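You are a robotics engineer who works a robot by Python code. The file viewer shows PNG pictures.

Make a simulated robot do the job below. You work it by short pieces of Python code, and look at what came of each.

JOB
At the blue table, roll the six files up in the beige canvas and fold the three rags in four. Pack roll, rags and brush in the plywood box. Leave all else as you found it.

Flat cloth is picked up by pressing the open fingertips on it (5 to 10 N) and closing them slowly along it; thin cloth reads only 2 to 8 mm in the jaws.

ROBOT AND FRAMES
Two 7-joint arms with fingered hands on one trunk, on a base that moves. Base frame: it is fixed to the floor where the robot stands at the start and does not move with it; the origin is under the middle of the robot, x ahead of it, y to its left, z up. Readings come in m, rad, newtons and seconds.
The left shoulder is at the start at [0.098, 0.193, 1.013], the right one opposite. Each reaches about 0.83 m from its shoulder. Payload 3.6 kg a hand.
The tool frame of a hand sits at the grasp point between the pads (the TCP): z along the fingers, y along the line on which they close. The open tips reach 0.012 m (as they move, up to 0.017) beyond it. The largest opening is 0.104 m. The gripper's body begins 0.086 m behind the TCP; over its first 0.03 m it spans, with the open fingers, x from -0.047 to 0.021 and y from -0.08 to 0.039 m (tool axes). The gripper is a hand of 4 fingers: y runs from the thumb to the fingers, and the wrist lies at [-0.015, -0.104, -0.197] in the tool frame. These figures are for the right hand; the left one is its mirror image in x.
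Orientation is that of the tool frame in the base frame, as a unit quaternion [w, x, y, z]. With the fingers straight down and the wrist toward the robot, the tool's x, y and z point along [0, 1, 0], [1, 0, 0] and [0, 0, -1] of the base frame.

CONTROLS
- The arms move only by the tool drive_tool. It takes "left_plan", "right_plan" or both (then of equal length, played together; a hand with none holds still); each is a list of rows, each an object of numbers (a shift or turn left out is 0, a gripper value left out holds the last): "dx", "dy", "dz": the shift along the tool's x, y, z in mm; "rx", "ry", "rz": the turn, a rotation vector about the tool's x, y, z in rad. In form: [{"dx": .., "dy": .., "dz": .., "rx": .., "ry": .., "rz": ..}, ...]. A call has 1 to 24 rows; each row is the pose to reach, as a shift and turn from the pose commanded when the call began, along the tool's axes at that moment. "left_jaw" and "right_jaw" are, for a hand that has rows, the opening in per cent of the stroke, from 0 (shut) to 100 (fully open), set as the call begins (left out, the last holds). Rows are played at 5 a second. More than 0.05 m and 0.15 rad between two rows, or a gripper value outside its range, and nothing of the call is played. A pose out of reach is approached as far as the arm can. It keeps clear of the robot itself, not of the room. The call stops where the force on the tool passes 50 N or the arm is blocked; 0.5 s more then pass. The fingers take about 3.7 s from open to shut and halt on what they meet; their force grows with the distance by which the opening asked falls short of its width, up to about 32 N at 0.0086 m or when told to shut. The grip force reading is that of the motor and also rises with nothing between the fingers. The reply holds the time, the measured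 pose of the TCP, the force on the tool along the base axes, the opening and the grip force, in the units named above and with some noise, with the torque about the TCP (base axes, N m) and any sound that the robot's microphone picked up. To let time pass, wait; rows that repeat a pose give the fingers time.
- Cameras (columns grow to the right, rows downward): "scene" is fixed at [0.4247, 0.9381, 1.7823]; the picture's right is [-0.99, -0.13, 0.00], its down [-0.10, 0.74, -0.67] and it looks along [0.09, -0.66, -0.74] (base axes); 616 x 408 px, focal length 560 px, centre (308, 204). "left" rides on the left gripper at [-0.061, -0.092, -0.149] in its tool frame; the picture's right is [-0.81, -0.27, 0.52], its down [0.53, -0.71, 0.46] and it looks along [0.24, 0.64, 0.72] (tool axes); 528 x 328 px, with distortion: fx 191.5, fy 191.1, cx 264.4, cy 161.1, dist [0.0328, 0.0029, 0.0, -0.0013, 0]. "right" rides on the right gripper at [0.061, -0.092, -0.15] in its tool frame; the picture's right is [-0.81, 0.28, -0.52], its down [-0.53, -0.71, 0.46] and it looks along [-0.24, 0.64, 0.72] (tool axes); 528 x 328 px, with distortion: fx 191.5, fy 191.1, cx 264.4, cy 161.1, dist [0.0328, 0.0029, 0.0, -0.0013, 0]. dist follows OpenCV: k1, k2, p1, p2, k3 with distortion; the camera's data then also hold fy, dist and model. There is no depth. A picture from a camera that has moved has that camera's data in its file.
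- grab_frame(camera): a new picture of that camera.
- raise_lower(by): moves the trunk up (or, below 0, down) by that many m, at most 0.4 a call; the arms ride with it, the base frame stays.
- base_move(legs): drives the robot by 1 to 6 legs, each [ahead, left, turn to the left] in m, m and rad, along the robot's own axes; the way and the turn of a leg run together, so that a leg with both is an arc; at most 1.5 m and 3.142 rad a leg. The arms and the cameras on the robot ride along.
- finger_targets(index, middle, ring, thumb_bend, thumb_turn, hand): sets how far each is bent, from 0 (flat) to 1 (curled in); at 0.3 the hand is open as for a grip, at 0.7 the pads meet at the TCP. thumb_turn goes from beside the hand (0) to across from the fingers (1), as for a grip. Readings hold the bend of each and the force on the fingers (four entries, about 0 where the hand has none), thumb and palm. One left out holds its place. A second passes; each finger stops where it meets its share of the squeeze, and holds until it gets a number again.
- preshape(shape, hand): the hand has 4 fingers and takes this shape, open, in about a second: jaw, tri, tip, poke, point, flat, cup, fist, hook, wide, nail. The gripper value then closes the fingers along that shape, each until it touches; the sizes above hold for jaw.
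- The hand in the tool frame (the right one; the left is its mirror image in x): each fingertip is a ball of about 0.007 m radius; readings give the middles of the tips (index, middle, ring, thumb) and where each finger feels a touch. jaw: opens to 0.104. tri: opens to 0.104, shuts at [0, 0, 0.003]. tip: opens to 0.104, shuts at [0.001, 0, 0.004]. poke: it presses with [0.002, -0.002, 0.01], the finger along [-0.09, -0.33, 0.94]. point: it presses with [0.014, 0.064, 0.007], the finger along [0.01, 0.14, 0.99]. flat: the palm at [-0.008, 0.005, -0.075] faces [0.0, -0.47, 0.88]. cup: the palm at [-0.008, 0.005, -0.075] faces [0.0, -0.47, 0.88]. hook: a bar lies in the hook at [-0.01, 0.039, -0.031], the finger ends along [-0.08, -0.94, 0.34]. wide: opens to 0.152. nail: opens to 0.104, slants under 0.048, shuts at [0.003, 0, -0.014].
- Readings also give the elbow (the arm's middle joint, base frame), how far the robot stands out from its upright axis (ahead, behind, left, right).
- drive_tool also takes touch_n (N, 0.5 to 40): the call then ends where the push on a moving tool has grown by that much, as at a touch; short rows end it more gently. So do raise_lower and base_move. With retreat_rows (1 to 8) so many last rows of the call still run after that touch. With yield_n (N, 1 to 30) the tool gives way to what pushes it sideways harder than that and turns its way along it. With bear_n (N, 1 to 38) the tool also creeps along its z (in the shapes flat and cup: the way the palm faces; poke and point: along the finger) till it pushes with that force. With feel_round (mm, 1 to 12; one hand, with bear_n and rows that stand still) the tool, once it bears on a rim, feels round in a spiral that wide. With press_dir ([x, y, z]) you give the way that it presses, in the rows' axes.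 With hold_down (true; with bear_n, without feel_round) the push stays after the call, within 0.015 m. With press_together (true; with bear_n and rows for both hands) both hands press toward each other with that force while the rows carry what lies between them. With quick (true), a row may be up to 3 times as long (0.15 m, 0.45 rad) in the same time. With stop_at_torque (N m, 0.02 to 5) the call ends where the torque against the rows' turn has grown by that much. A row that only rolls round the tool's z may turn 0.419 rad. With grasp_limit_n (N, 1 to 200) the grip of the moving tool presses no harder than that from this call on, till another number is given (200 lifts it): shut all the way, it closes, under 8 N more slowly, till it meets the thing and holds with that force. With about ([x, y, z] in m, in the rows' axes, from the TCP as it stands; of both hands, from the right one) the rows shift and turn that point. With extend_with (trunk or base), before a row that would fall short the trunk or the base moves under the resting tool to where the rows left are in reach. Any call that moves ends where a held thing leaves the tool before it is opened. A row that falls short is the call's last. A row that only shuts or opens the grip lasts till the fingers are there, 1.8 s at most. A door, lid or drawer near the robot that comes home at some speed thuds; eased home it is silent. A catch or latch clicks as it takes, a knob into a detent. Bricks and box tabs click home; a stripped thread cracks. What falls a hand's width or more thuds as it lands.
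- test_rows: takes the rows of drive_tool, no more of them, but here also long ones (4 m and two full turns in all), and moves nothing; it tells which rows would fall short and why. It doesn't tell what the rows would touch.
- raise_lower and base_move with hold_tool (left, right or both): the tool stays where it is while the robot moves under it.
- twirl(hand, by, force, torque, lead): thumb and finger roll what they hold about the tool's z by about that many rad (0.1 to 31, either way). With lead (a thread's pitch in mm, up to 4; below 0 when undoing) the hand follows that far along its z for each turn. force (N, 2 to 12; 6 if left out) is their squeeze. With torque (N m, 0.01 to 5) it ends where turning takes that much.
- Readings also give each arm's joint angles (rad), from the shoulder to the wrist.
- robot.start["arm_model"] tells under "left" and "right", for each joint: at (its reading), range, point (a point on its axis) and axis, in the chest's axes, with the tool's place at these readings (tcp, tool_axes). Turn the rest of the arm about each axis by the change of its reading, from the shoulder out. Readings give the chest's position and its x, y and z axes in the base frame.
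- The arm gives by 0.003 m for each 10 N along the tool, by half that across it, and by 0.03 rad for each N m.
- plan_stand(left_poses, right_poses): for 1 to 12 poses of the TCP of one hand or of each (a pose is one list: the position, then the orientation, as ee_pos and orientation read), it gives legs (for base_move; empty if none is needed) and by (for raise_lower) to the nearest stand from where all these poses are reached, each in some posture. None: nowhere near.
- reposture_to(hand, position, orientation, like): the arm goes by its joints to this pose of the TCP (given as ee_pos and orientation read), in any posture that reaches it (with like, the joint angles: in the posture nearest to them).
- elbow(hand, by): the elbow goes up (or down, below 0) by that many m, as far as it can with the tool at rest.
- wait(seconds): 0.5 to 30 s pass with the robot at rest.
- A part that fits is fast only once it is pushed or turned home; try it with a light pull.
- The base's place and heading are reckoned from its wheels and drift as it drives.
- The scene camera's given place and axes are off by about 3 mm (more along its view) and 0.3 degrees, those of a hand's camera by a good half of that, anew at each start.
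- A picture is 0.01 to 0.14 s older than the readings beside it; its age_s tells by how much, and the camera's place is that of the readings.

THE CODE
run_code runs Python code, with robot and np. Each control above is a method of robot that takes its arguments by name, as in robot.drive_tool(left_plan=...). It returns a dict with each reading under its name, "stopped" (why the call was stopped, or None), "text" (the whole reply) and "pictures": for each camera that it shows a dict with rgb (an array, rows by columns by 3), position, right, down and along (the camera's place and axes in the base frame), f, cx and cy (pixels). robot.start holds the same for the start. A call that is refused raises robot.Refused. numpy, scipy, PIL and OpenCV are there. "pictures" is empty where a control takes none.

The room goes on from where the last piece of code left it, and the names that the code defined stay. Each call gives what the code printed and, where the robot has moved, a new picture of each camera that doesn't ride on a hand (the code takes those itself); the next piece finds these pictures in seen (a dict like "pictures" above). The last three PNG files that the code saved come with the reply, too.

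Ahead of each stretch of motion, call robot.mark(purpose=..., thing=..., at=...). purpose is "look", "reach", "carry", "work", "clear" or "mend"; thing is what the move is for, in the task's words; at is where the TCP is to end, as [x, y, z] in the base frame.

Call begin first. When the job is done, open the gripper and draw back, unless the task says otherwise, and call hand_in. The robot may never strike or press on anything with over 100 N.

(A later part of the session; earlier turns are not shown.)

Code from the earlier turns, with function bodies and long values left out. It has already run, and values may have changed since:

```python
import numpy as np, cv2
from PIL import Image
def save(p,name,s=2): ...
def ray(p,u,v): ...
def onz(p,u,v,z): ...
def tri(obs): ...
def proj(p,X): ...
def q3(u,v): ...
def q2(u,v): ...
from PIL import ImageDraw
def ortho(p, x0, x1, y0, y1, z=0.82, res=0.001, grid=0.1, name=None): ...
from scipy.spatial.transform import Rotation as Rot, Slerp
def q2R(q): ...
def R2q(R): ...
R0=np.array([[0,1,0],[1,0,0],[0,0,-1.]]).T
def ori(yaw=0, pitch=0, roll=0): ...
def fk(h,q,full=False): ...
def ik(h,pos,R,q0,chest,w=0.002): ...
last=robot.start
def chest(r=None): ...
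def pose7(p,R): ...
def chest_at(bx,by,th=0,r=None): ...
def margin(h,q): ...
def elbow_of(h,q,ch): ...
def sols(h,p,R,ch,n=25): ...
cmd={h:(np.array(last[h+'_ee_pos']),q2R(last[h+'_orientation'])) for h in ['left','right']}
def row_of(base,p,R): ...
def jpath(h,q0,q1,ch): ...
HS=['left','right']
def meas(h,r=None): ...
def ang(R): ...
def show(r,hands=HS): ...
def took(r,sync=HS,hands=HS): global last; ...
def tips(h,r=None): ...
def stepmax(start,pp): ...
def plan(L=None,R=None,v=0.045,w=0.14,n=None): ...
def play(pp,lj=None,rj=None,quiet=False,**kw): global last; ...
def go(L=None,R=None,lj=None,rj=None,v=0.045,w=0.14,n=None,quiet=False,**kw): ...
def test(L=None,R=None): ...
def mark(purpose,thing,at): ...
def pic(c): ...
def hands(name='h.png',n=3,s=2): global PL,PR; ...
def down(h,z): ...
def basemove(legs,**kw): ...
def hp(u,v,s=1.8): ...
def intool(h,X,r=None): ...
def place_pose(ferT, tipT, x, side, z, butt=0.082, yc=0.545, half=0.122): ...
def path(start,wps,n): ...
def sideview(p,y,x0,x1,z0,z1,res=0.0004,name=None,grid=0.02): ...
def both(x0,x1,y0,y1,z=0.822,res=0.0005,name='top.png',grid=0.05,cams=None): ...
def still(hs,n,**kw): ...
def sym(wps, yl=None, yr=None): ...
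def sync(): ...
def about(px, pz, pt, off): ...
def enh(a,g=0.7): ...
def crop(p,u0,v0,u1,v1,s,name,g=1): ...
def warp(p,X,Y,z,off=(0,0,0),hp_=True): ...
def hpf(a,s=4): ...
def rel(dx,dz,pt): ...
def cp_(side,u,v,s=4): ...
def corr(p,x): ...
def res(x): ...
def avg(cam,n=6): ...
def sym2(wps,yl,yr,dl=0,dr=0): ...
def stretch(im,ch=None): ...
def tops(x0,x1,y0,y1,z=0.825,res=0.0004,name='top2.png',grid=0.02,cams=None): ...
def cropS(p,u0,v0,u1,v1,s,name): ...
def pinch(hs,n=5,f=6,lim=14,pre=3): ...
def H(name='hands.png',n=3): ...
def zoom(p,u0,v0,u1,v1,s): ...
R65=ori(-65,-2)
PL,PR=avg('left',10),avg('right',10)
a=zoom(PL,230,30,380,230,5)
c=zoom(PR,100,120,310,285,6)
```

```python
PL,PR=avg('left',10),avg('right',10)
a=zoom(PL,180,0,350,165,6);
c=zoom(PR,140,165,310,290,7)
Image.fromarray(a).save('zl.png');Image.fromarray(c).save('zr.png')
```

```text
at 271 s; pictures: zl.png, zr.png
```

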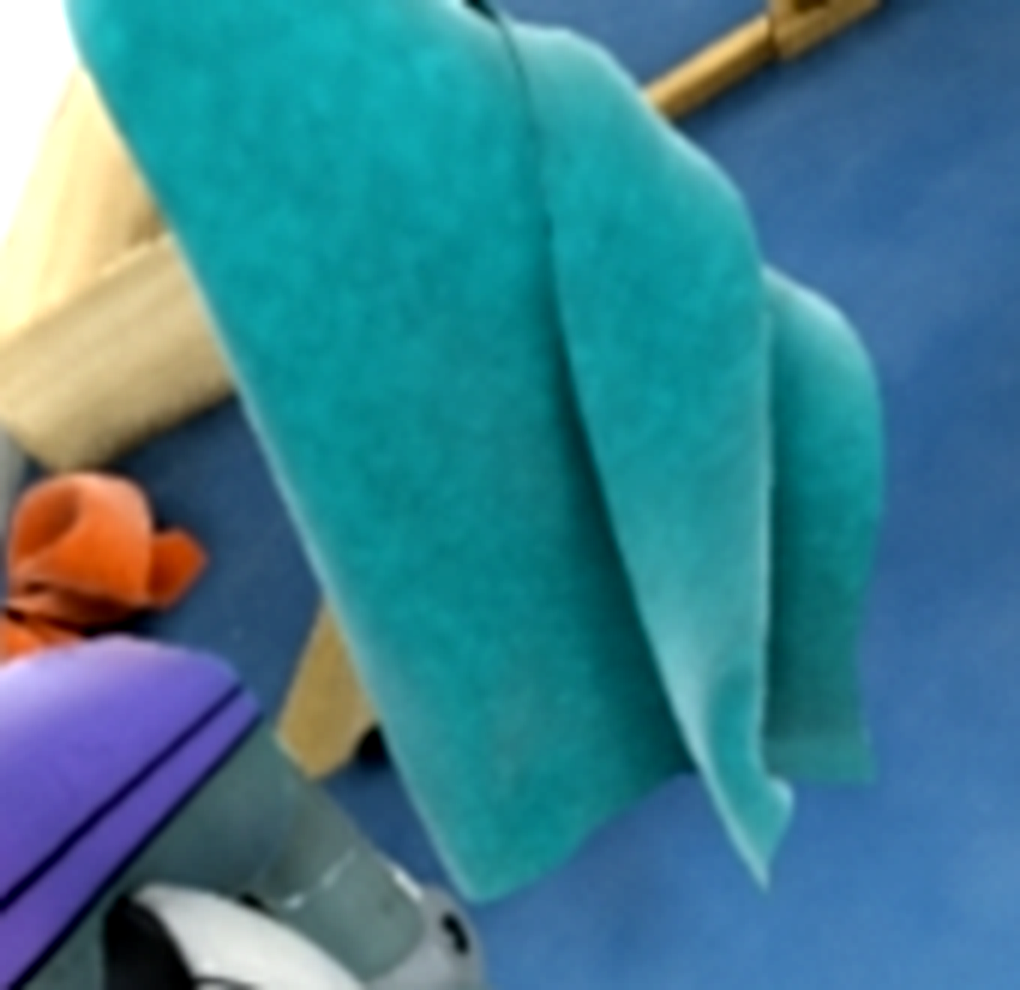

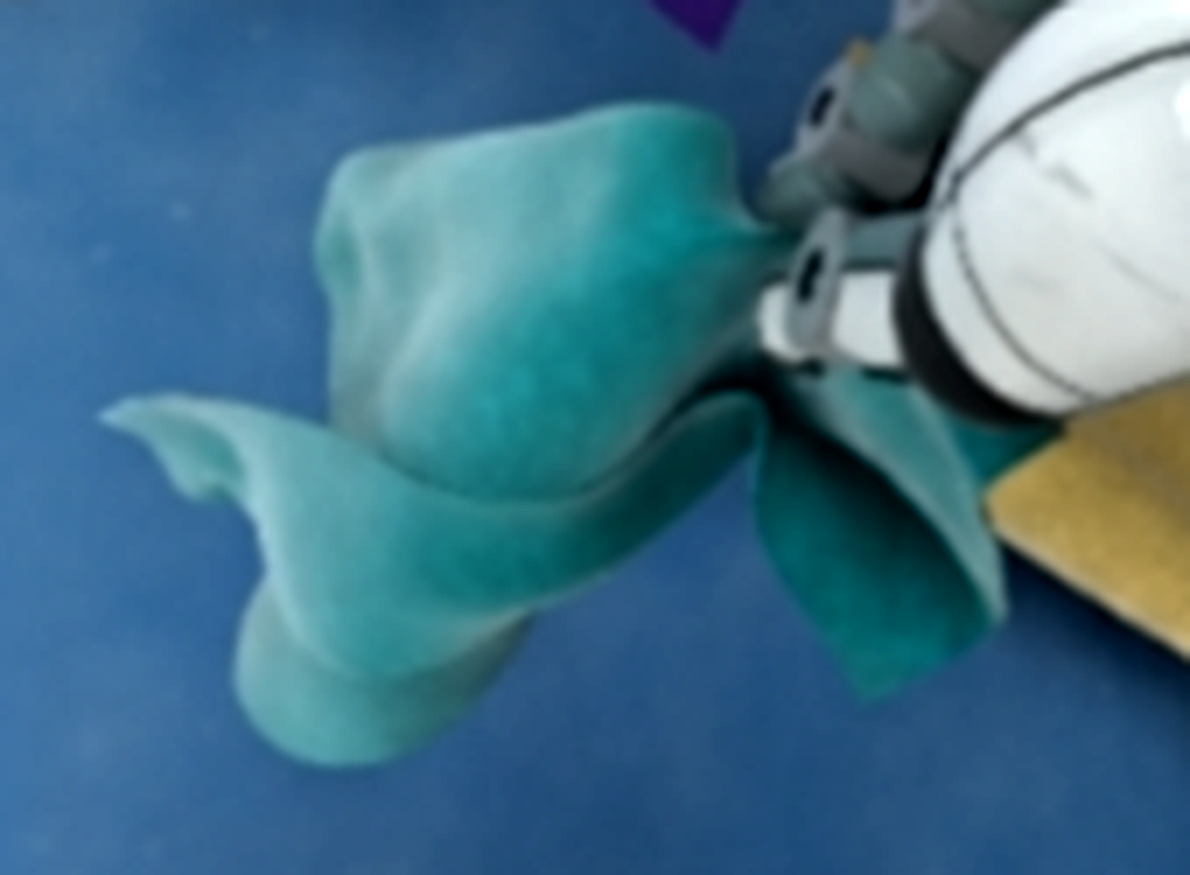

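```python
zl=lambda u,v:(PL,180+(u+.5)/6-.5,(v+.5)/6-.5)
zr=lambda u,v:(PR,140+(u+.5)/7-.5,165+(v+.5)/7-.5)
print('hem corner',tri([zl(765,888),zr(100,415)]))
print('hem crease',tri([zl(792,795),zr(195,497)]))
for q in [(345,160),(320,240),(330,330)]: print('fold end',q,tri([zl(478,900),zr(*q)]))
for z in [0.85,0.865,0.88]: print(z,onz(*zl(478,900),z),onz(*zl(872,780),z))
```

```text
hem corner (array([0.5891, 0.8531, 0.8999]), [0.0006, 0.0006])
hem crease (array([0.5832, 0.8271, 0.8959]), [0.0006, 0.0006])
fold end (345, 160) (array([0.6625, 0.8407, 0.9042]), [0.0011, 0.0011])
fold end (320, 240) (array([0.651 , 0.8396, 0.906 ]), [0.011, 0.011])
fold end (330, 330) (array([0.6432, 0.8324, 0.9033]), [0.0216, 0.0216])
0.85 [0.7015 0.8022 0.85  ] [0.5756 0.7946 0.85  ]
0.865 [0.6911 0.8129 0.865 ] [0.5723 0.8057 0.865 ]
0.88 [0.6806 0.8236 0.88  ] [0.5691 0.8168 0.88  ]
at 271 s; pictures: none, as the robot has not moved
```

```python
def hor(az,tilt=0):
    # left hand sideways: fingers point along azimuth az (deg), tilted down by tilt
    a=np.radians(az);t=np.radians(tilt)
    z=np.array([np.cos(a)*np.cos(t),np.sin(a)*np.cos(t),-np.sin(t)]);y=np.array([-np.sin(a),np.cos(a),0]);return np.c_[np.cross(y,z),y,z]
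print(hor(-90).round(2), ori(0,0,-90).round(2))
for yaw in (60,80):
    az=10+yaw-180
    off=Rot.from_euler('z',yaw,degrees=True).apply([0.0515,0.062,-0.186])
    pr=np.array([0.62,0.78,1.14]);pe=pr+off
    Rl=hor(az,10);pl=pe+[0,0,0.035]-0.05*Rl[:,2]
    print(yaw,pe,pl)
    test(L=[(pl,Rl),(pl+0.07*Rl[:,2],Rl)],R=[(pr,ori(yaw,-2))])
    for h,p,R_ in (('left',pl,Rl),('right',pr,ori(yaw,-2))):
        q,e=ik(h,p,R_,np.array(last[h+'_joints']) if h+'_joints' in last else np.array([1.3,0.65,-1,2.2,0.4,-1.7,1.2]),chest(last));print(h,q.round(2),round(e,4),margin(h,q).round(2))
print(last.keys())
```

```text
[[ 0.  1.  0.]
 [ 0.  0. -1.]
 [-1.  0. -0.]] [[ 0.  1.  0.]
 [ 0.  0. -1.]
 [-1.  0. -0.]]
60 [0.5921 0.8556 0.954 ] [0.6089 0.9019 0.9977]
every row is in reach
left [ 1.14  0.22 -0.06  1.5   1.52 -1.34  0.47] 0.0001 [1.83 0.62 2.51 1.02 1.35 0.67 2.53]
right [ 2.    0.33 -0.55  1.31  1.28 -1.87 -0.25] 0.0001 [0.97 0.73 2.02 1.21 1.59 0.13 2.75]
80 [0.5679 0.8415 0.954 ] [0.5679 0.8907 0.9977]
every row is in reach
left [ 0.86  0.45 -0.24  2.03  1.19 -0.84  0.99] 0.0001 [2.01 0.85 2.32 0.48 1.67 1.16 2.01]
right [ 2.04  0.26 -0.49  1.1   1.35 -1.97 -0.63] 0.0001 [0.93 0.66 2.07 1.06 1.52 0.04 2.37]
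dict_keys(['stopped', 'text', 't', 'left_ee_pos', 'left_orientation', 'left_ft_force', 'left_wrist_torque', 'left_grip_width', 'left_grip_force', 'left_shape', 'left_bend', 'left_finger forces', 'left_fingertips', 'left_joint angles', 'left_elbow', 'right_ee_pos', 'right_orientation', 'right_ft_force', 'right_wrist_torque', 'right_grip_width', 'right_grip_force', 'right_shape', 'right_bend', 'right_finger forces', 'right_fingertips', 'right_joint angles', 'right_elbow', "right joints allow a turn about the tool's z of", 'trunk travel left (down, up)', 'robot x, y, heading', 'stands out', 'chest position', 'chest axes', 'pictures'])
at 271 s; pictures: scene
```

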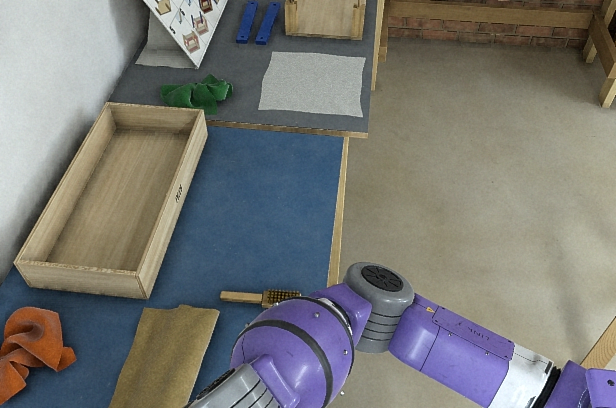

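```python
yaw=65;az=10+yaw-180
off=Rot.from_euler('z',yaw,degrees=True).apply([0.0515,0.062,-0.186])
pr=np.array([0.62,0.77,1.115]);pe=pr+off
Rl=hor(az,10);pl=pe+[0,0,0.035]-0.055*Rl[:,2]
mark('mend','teal rag',pl)
r=go(L=[(pl,Rl)],R=[(pr,ori(yaw,-2))],lj=65)
H()
```

```text
t 274.6 stopped: None
  left [0.5996 0.8949 0.9741] ypr [-14.6   0.  -79.8] F [0.3, 0.1, 0.3] w 0.0673 gf 0.1 ff [0.0, 0.0, 0.1, 0.0, 0.0, 0.0] q [ 1.11  0.55 -0.45  1.62  1.78 -0.87  0.49]
  right [0.6206 0.7697 1.1148] ypr [65.  -1.9  0.3] F [0.0, 0.3, -0.6] w 0.0 gf 27.9 ff [0.0, 0.0, 0.1, 0.0, 0.0, 0.1] q [ 2.05  0.49 -0.83  1.31  1.55 -1.68 -0.33]
   left joints allow a turn about the tool's z of: [1.571, -2.269] | right joints allow a turn about the tool's z of: [2.967, -0.873]
at 275 s; pictures: scene, hands.png
```

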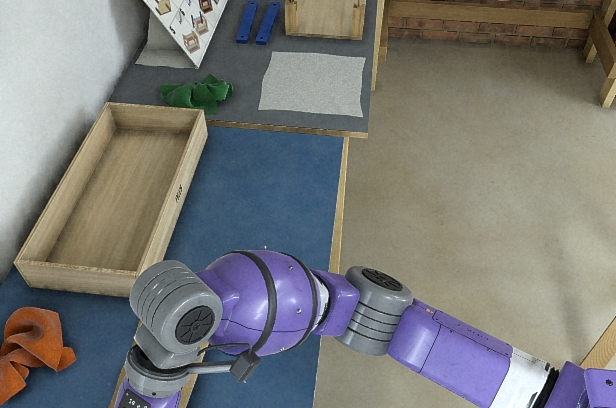

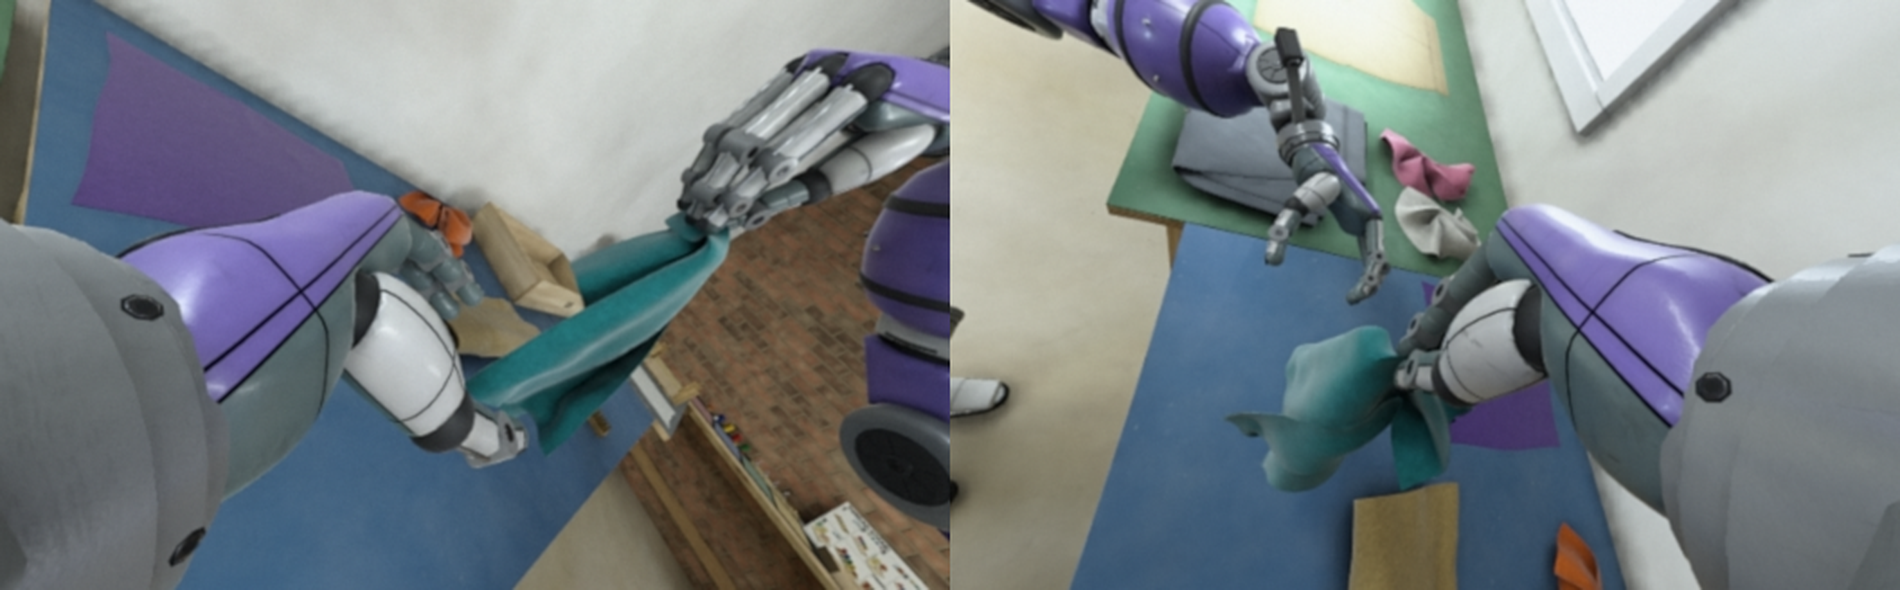

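```python
def curve_tri(A,B):
    # A: list of pixels (hands.png) on a curve in one camera, B: points in the other; best match for each B
    A=np.array(A,float);t=np.linspace(0,len(A)-1,200);As=np.c_[np.interp(t,range(len(A)),A[:,0]),np.interp(t,range(len(A)),A[:,1])]
    for b in B:
        res=[tri([hp(*a),hp(*b)]) for a in As];i=int(np.argmin([r[1][0] for r in res]))
        print(b,As[i].round(),res[i][0].round(4),res[i][1])
curve_tri([(440,398),(468,380),(520,346),(580,311),(640,277),(700,245)],[(1293,352),(1310,342),(1330,334),(1355,327)])
def draw(pts,name='hands.png',s=1.8):
    a=np.hstack([PL['rgb'],PR['rgb']]);im=Image.fromarray(a).resize((int(1056*s),int(328*s)),Image.LANCZOS);dr=ImageDraw.Draw(im)
    for k,p in enumerate((PL,PR)):
        uv,d=proj(p,np.array(pts,float))
        for i,((u,v),dd) in enumerate(zip(uv,d)):
            if dd>0 and 0<=u<528:
                u=(u+528*k+.5)*s;v=(v+.5)*s;dr.ellipse([u-3,v-3,u+3,v+3],outline=(255,0,0));dr.text((u+4,v-4),str(i),fill=(255,255,0))
    im.save(name)
draw([pe,pe+[0,0,0.035],pl+0.07*Rl[:,2],pl+0.07*Rl[:,2]+0.04*Rl[:,1],pl+0.07*Rl[:,2]-0.04*Rl[:,1]])
print(pe)
```

```text
(1293, 352) [440. 398.] [0.6034 0.8411 0.8935] [0.0068, 0.0068]
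(1310, 342) [458. 387.] [0.6081 0.8445 0.9153] [0.0, 0.0]
(1330, 334) [545. 332.] [0.6083 0.8273 0.9871] [0.0, 0.0]
(1355, 327) [637. 279.] [0.6067 0.8084 1.053 ] [0.0001, 0.0001]
[0.5856 0.8429 0.929 ]
at 275 s; pictures: hands.png
```

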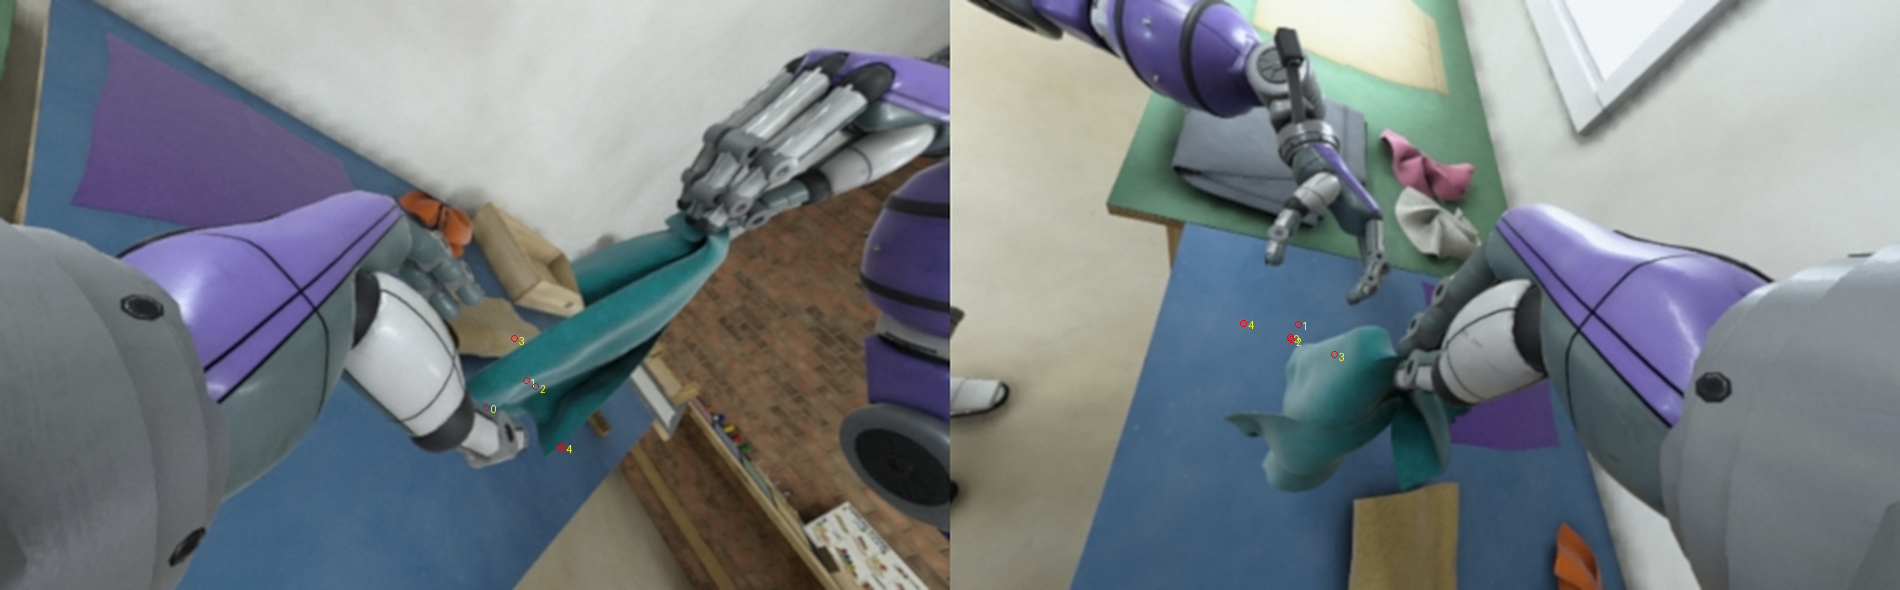

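```python
pg=np.array([0.598,0.819,0.957])
mark('mend','teal rag',pg)
r=go(L=[(pg,Rl)],v=0.025,lj=55)
H('h1.png')
r=still(['left'],8,lj=0,grasp_limit_n=28)
print(last['left_fingertips'])
H()
```

```text
t 276.9 stopped: None
  left [0.5982 0.818  0.9572] ypr [-14.7  -0.  -79.6] F [0.5, 0.3, 0.6] w 0.057 gf 0.0 ff [0.0, 0.0, 0.0, 0.0, 0.0, 0.0] q [ 1.13  0.41 -0.57  1.61  1.61 -0.76  0.57]
   left joints allow a turn about the tool's z of: [1.396, -2.269]
t 281.1 stopped: None
  left [0.5981 0.8182 0.9572] ypr [-14.7  -0.  -79.6] F [0.4, 0.0, 0.7] w 0.0 gf 27.9 ff [0.1, 0.0, 0.0, 0.0, 0.0, 0.0] q [ 1.13  0.41 -0.57  1.61  1.61 -0.76  0.57]
   left joints allow a turn about the tool's z of: [1.396, -2.269]
[[-0.0063, 0.002, 0.0047], [0.0092, 0.0001, 0.0038], [0.0277, -0.0003, 0.0004], [-0.0008, -0.0107, 0.0038]]
at 282 s; pictures: scene, h1.png, hands.png
```

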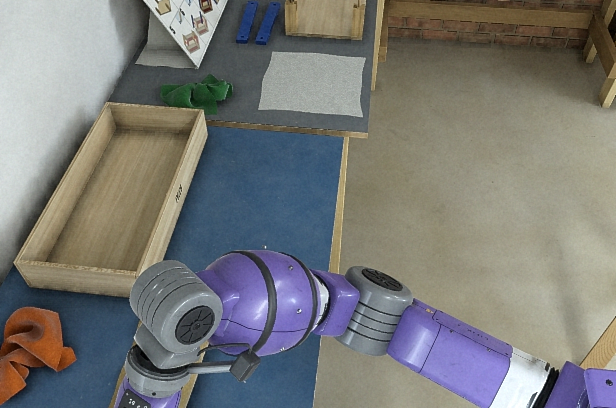

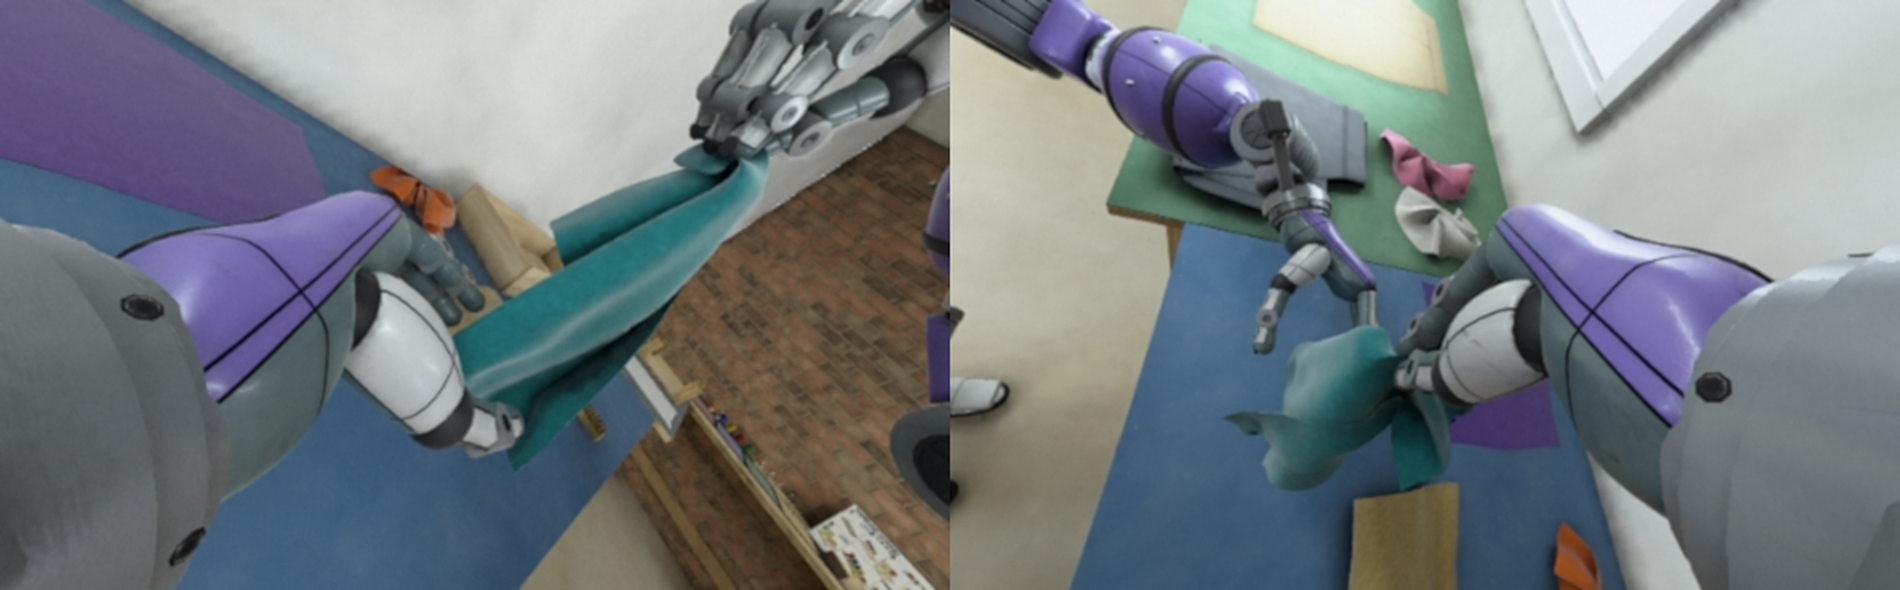

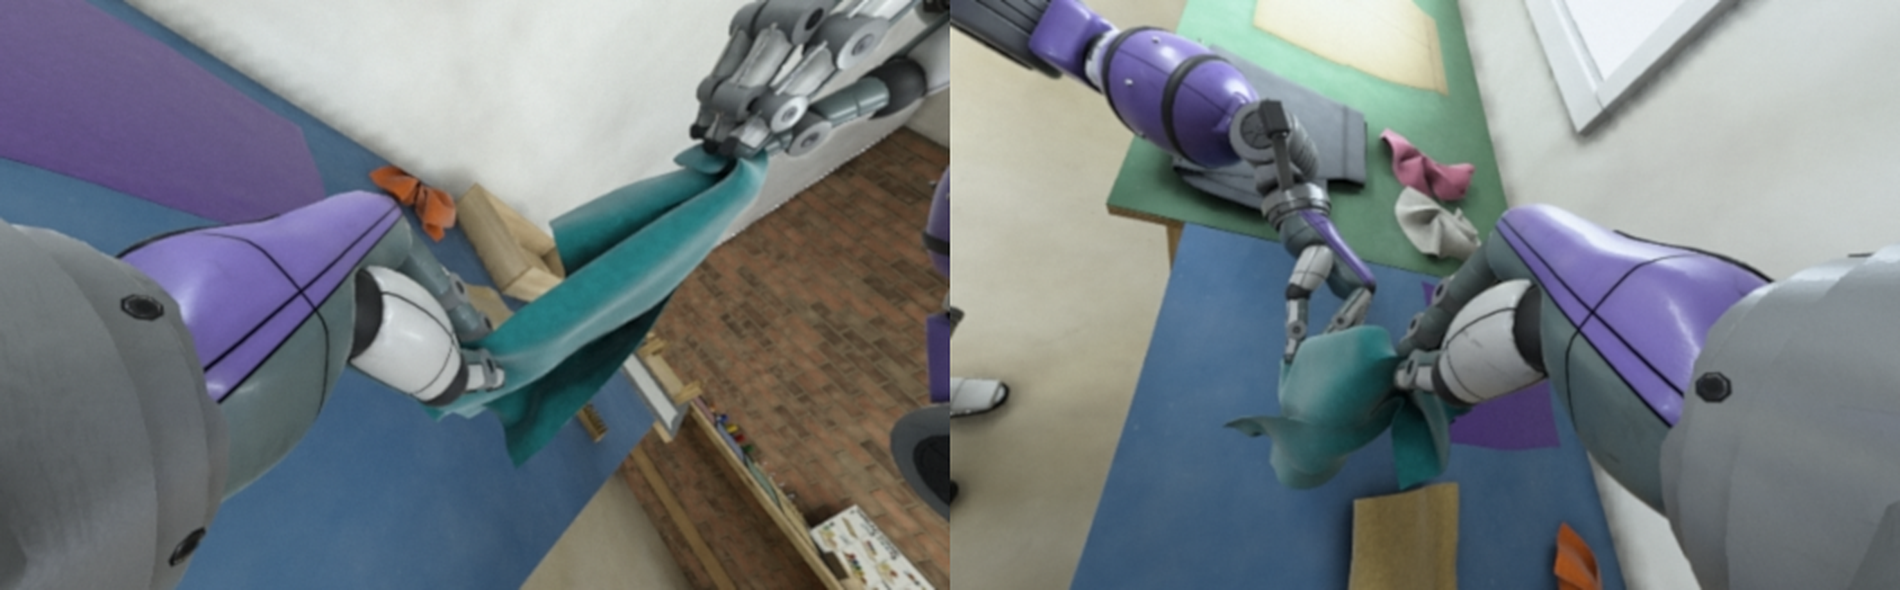

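```python
pL,RL=cmd['left'];pR,RR=cmd['right']
m0=(pL+pR)/2;d0=(pL-pR);D0=np.linalg.norm(d0);d0/=D0;print(D0)
m1=np.array([0.575,0.862,0.985]);d1=np.array([0,1.,0])
slL=Slerp([0,1],Rot.from_matrix([RL,ori(0,-2,-5)]));slR=Slerp([0,1],Rot.from_matrix([RR,ori(0,-2)]))
n=16;k=np.arange(n);vel=np.minimum(1,np.minimum((k+1)/2.6,(n-k)/3.2));u=np.cumsum(vel);u/=u[-1]
ang=np.arccos(d0@d1);pp={'left':[],'right':[]}
for s in np.clip(u,0,1):
    d=(np.sin((1-s)*ang)*d0+np.sin(s*ang)*d1)/np.sin(ang);m=m0+(m1-m0)*s;D=D0+(0.169-D0)*s
    pp['left'].append((m+d*D/2,slL(s).as_matrix()));pp['right'].append((m-d*D/2,slR(s).as_matrix()))
print([stepmax(cmd[h],pp[h]) for h in HS])
mark('mend','teal rag',pp['left'][-1][0])
r=play(pp)
H()
```

```text
0.16688019654830227
[(np.float64(0.011850312694034039), 0.09459276868553147), (np.float64(0.011956161396981663), 0.08086652325895614)]
t 285.6 stopped: None
Traceback (most recent call last):
  File "code106", line 12, in <module>
    r=play(pp)
  File "code8", line 55, in play
    if not quiet or r['stopped']: show(r,list(pp))
                                  ~~~~^^^^^^^^^^^^
  File "code8", line 12, in show
    print(' ',h,p,'ypr',ang(R),'F',r[h+'_ft_force'],'w',r[h+'_grip_width'],'gf',r[h+'_grip_force'],'ff',r[h+'_finger forces'],'q',np.round(r[h+'_joint angles'],2))
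                        ~~~^^^
TypeError: 'numpy.float64' object is not callable
at 286 s; pictures: scene
```

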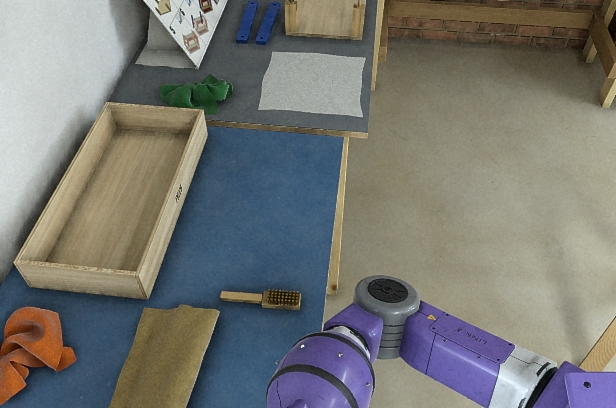

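```python
def ang(R):
    e=Rot.from_matrix(R@R0.T).as_euler('ZYX',degrees=True);return np.round([e[0],-e[1],e[2]],1)
show(last,HS)
H()
```

```text
t 285.6 stopped: None
  left [0.5748 0.9462 0.9846] ypr [ 0.3 -1.9 -4.9] F [0.2, -0.2, 0.3] w 0.0 gf 28.1 ff [0.1, 0.0, 0.0, 0.1, 0.1, 0.0] q [ 1.76  0.6  -0.98  2.    0.88 -1.74  1.14]
  right [0.5762 0.7773 0.9846] ypr [ 0.3 -2.   0.2] F [0.1, -0.2, 0.0] w 0.0 gf 27.8 ff [0.0, 0.0, 0.0, 0.0, 0.0, 0.0] q [ 1.82  0.63 -1.06  1.99  0.9  -1.74  1.11]
   left joints allow a turn about the tool's z of: [3.491, -2.443] | right joints allow a turn about the tool's z of: [2.443, -3.491]
at 288 s; pictures: hands.png
```

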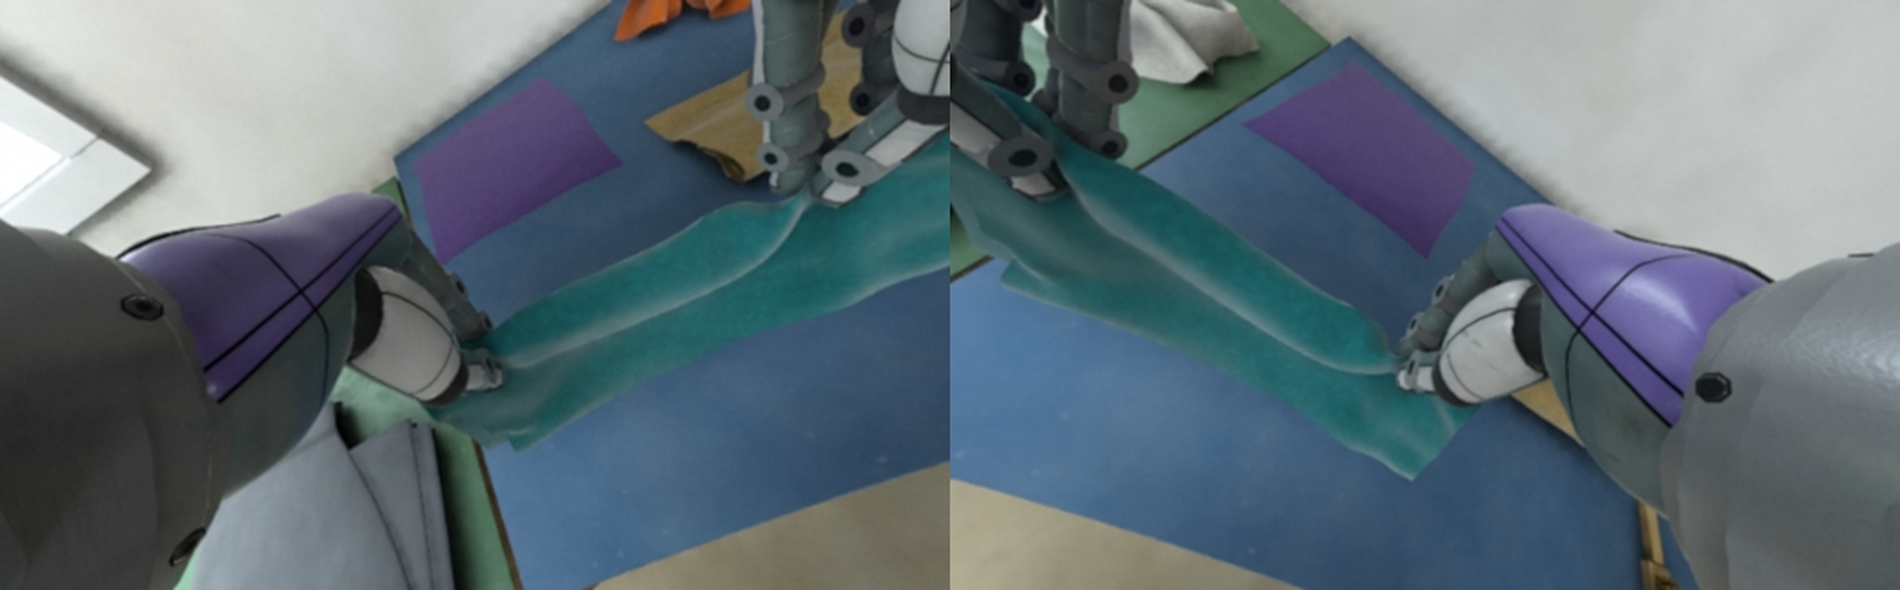

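```python
mark('mend','teal rag',[0.675,0.948,0.836])
L=[((0.562,0.948,0.95),ori(0,-2,-5)),((0.585,0.948,0.915),ori(0,-2,-4)),((0.645,0.948,0.858),ori(0,-4,-2)),((0.678,0.948,0.837),ori(0,-4,0))]
R=[((0.562,0.776,0.95),ori(0,-2)),((0.585,0.776,0.915),ori(0,-2)),((0.645,0.776,0.858),ori(0,-2)),((0.672,0.776,0.837),ori(0,-2))]
r=go(L=L,R=R,v=0.02)
H();tops(0.52,0.76,0.70,1.04,0.824,0.0005)
```

```text
t 291.4 stopped: None
  left [0.6778 0.9482 0.8378] ypr [ 0.2 -4.1  0.1] F [0.1, -0.9, 1.9] w 0.0 gf 27.5 ff [0.1, 0.0, 0.0, 0.1, 0.0, 0.1] q [ 1.65  0.43 -1.16  1.44  0.68 -1.34  0.92]
  right [0.6718 0.7762 0.8367] ypr [ 0.3 -2.   0.1] F [-0.2, 0.2, 0.4] w 0.0 gf 28.0 ff [0.0, 0.0, 0.0, 0.0, 0.0, 0.1] q [ 1.64  0.5  -1.18  1.52  0.67 -1.31  0.94]
   left joints allow a turn about the tool's z of: [1.571, -1.222] | right joints allow a turn about the tool's z of: [0.698, -1.571]
at 291 s; pictures: scene, hands.png, top2.png
```

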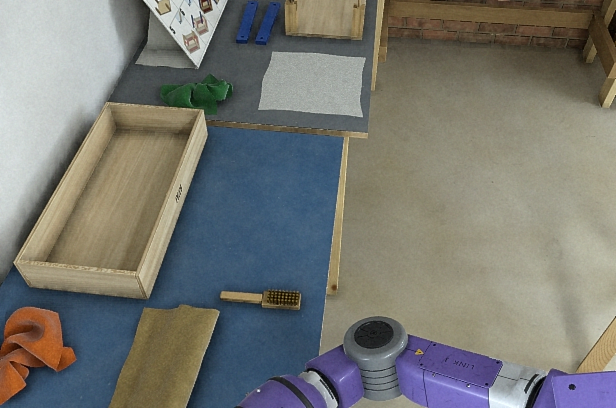

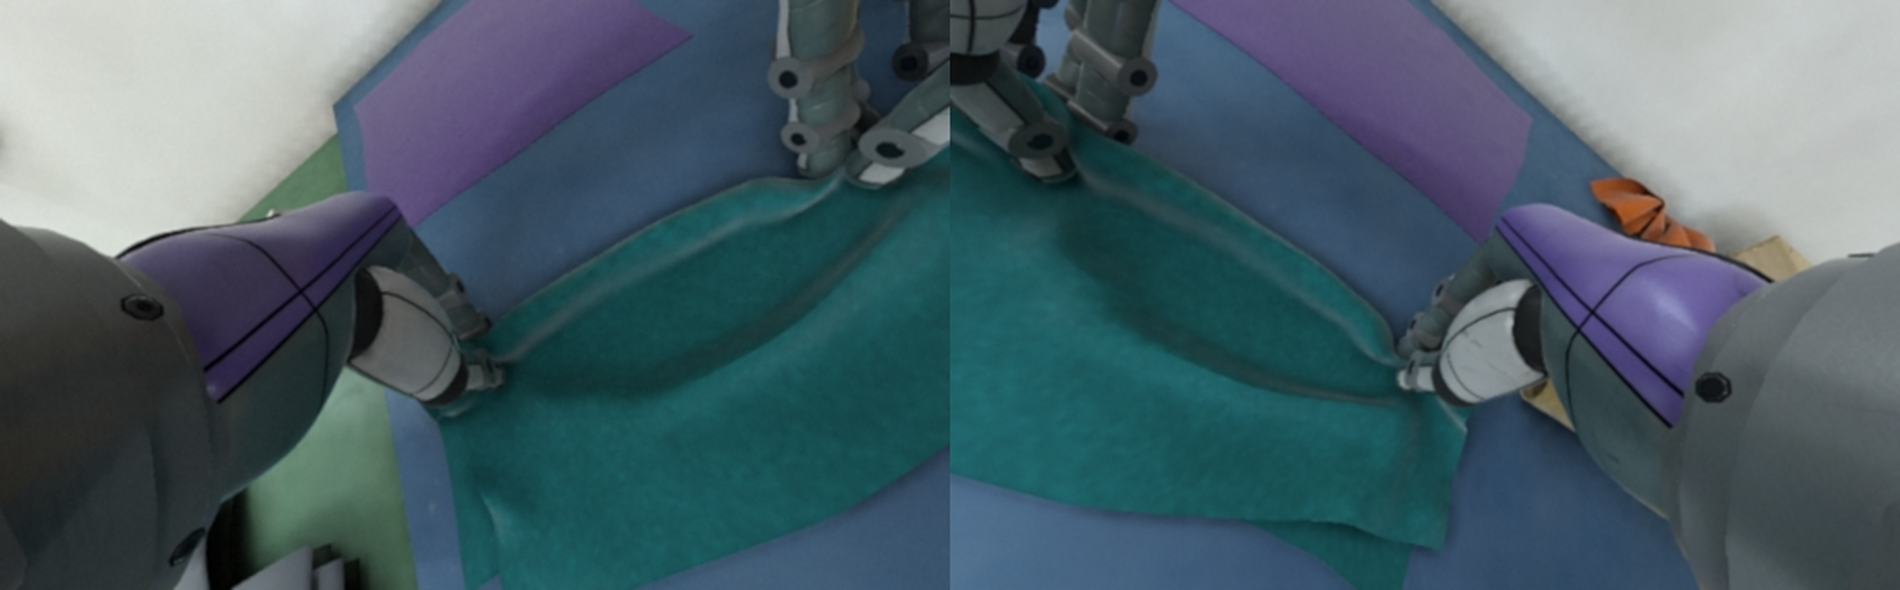

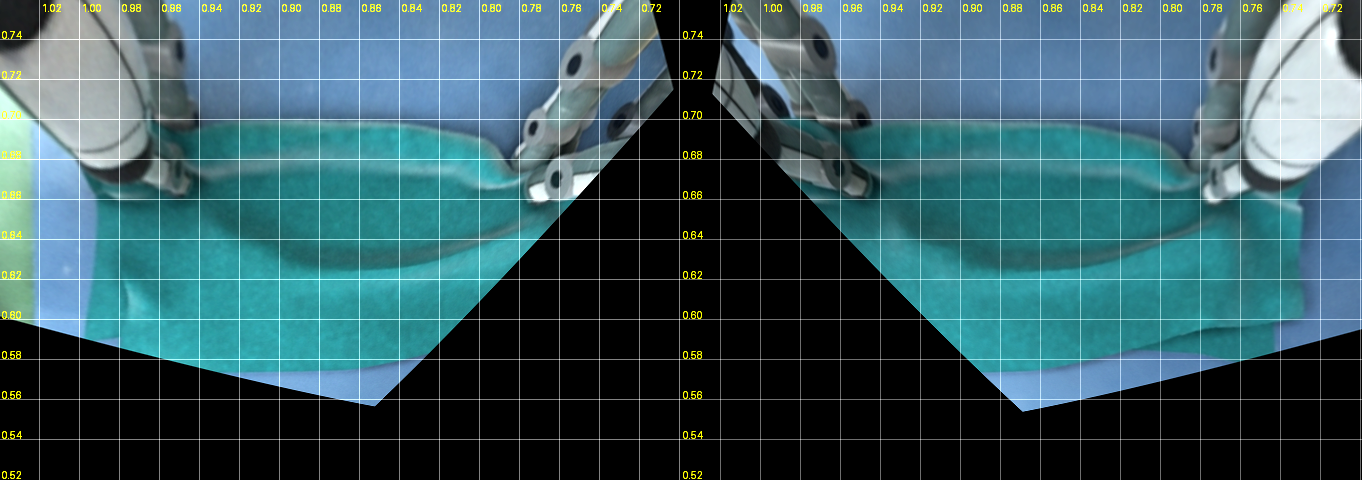

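```python
mark('clear','teal rag',[0.69,0.948,0.88])
r=go(L=[((0.679,0.948,0.836),ori(0,-2))],R=[((0.673,0.776,0.834),ori(0,-2))],n=2,quiet=True)
r=go(L=[((0.696,0.948,0.836),ori(0,-2))],R=[((0.690,0.776,0.834),ori(0,-2))],n=7,lj=36,rj=36,bear_n=2.5)
r=go(L=[((0.696,0.948,0.86),ori(0,-2)),((0.66,0.94,0.90),ori(-35,-1))],R=[((0.69,0.776,0.86),ori(0,-2)),((0.64,0.72,0.93),ori(10,0))],lj=50)
sync();H();tops(0.52,0.76,0.70,1.04,0.824,0.0005)
```

```text
t 294.1 stopped: None
  left [0.6959 0.9482 0.8338] ypr [ 0.3 -2.1  0. ] F [0.3, -0.2, 0.7] w 0.0385 gf 0.1 ff [0.0, 0.1, 0.1, 0.1, 0.0, 0.1] q [ 1.65  0.41 -1.16  1.37  0.65 -1.29  0.89]
  right [0.6904 0.7765 0.8321] ypr [ 0.3 -1.9  0.2] F [-0.6, -0.4, 1.4] w 0.0392 gf 0.0 ff [1.6, 0.3, 0.0, 0.0, 0.2, 0.0] q [ 1.65  0.46 -1.18  1.41  0.68 -1.26  0.89]
   left joints allow a turn about the tool's z of: [1.396, -1.222] | right joints allow a turn about the tool's z of: [1.222, -1.396]
t 296.0 stopped: None
  left [0.6597 0.9394 0.8994] ypr [-35.1  -1.    0.4] F [0.3, -0.6, 0.3] w 0.0503 gf 0.1 ff [0.0, 0.0, 0.0, 0.0, 0.0, 0.0] q [ 1.7   0.55 -1.07  1.53  1.05 -1.21  0.25]
  right [0.6394 0.7202 0.9296] ypr [ 9.9 -0.2  0. ] F [-0.1, 0.3, -0.3] w 0.0396 gf 0.0 ff [0.0, 0.0, 0.0, 0.1, 0.0, 0.0] q [ 1.71  0.75 -1.06  1.78  0.9  -1.37  0.73]
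   left joints allow a turn about the tool's z of: [1.222, -2.269] | right joints allow a turn about the tool's z of: [2.443, -1.92]
at 296 s; pictures: scene, hands.png, top2.png
```

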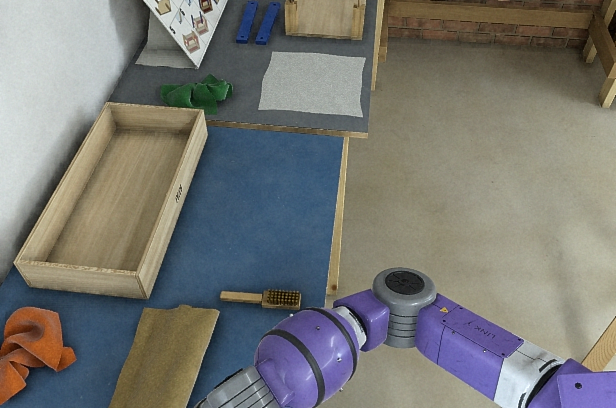

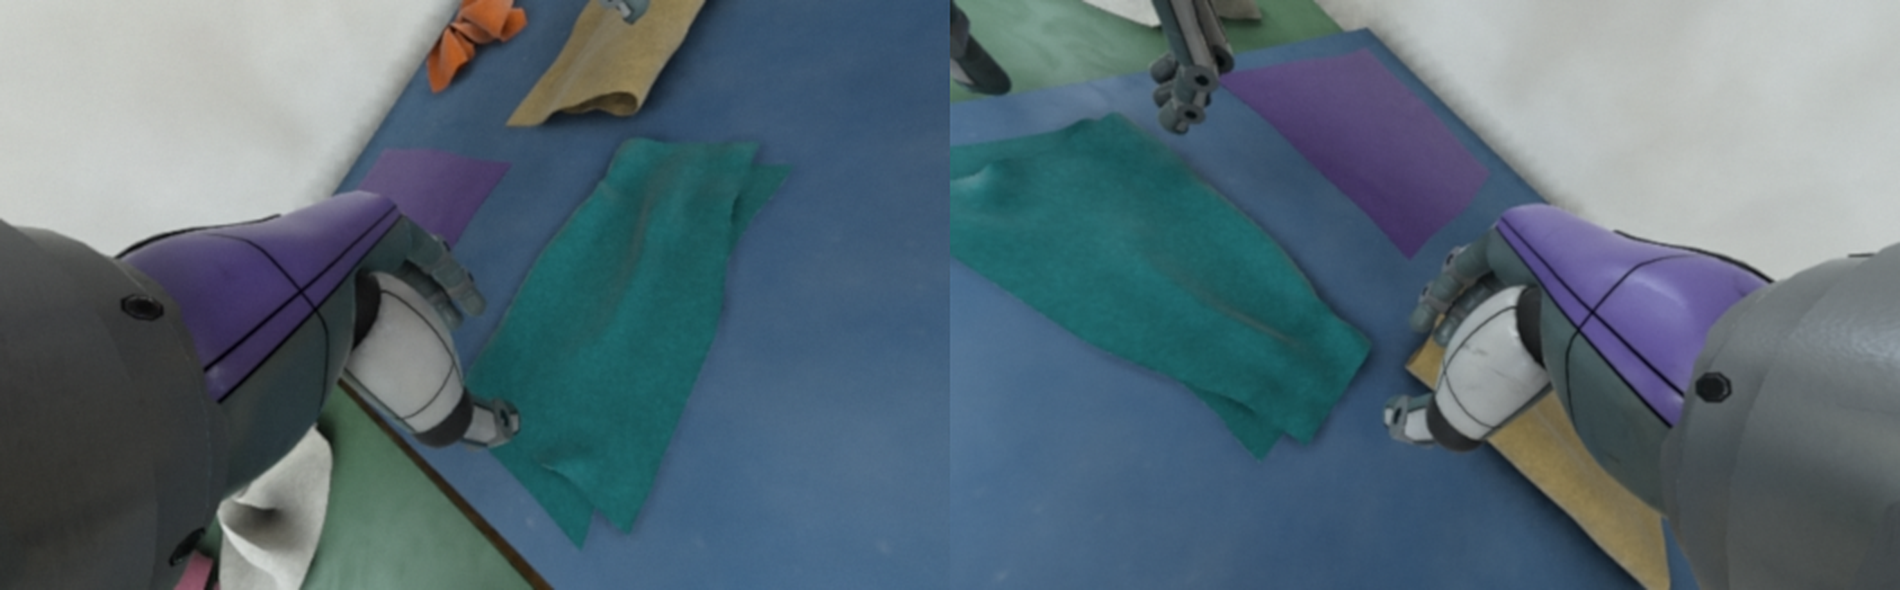

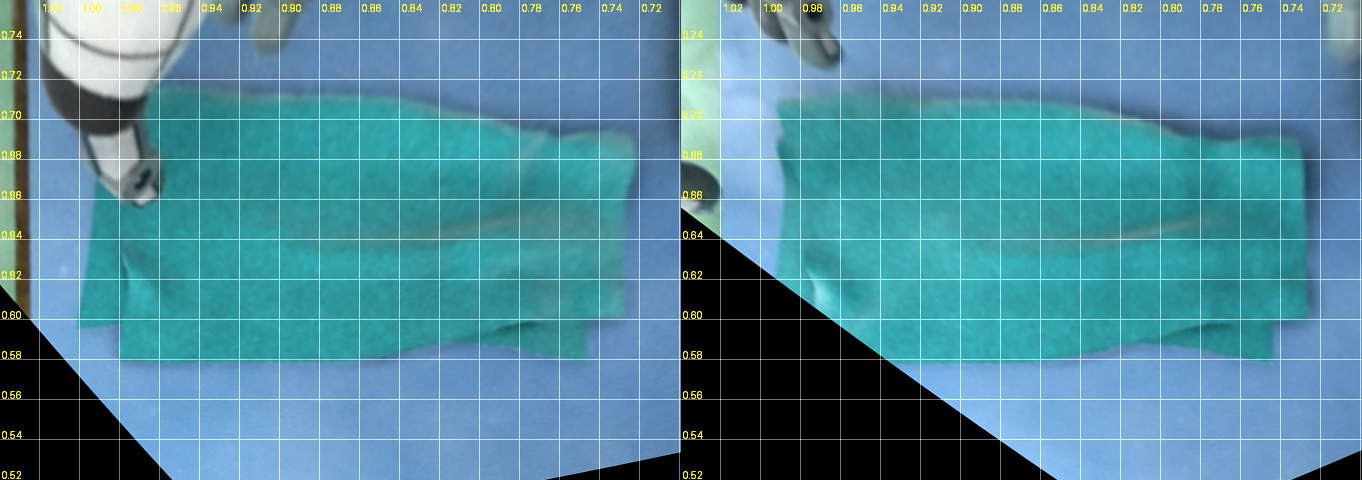

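```python
PL,PR=avg('left',10),avg('right',10)
a=zoom(PL,315,60,450,160,8);
c=zoom(PR,110,140,250,270,8)
Image.fromarray(a).save('zl.png');Image.fromarray(c).save('zr.png')
for a,b in [((632,139),(1369,347)),((758,143),(1309,443)),((790,166),(1261,460)),((606,180),(1320,300))]:
    print(tri([hp(*a),hp(*b)]))
```

```text
(array([0.6805, 0.7331, 0.8337]), [0.0, 0.0])
(array([0.6031, 0.7259, 0.8201]), [0.0003, 0.0003])
(array([0.581 , 0.7443, 0.8199]), [0.0006, 0.0006])
(array([0.675 , 0.7852, 0.8494]), [0.0012, 0.0012])
at 296 s; pictures: zl.png, zr.png
```

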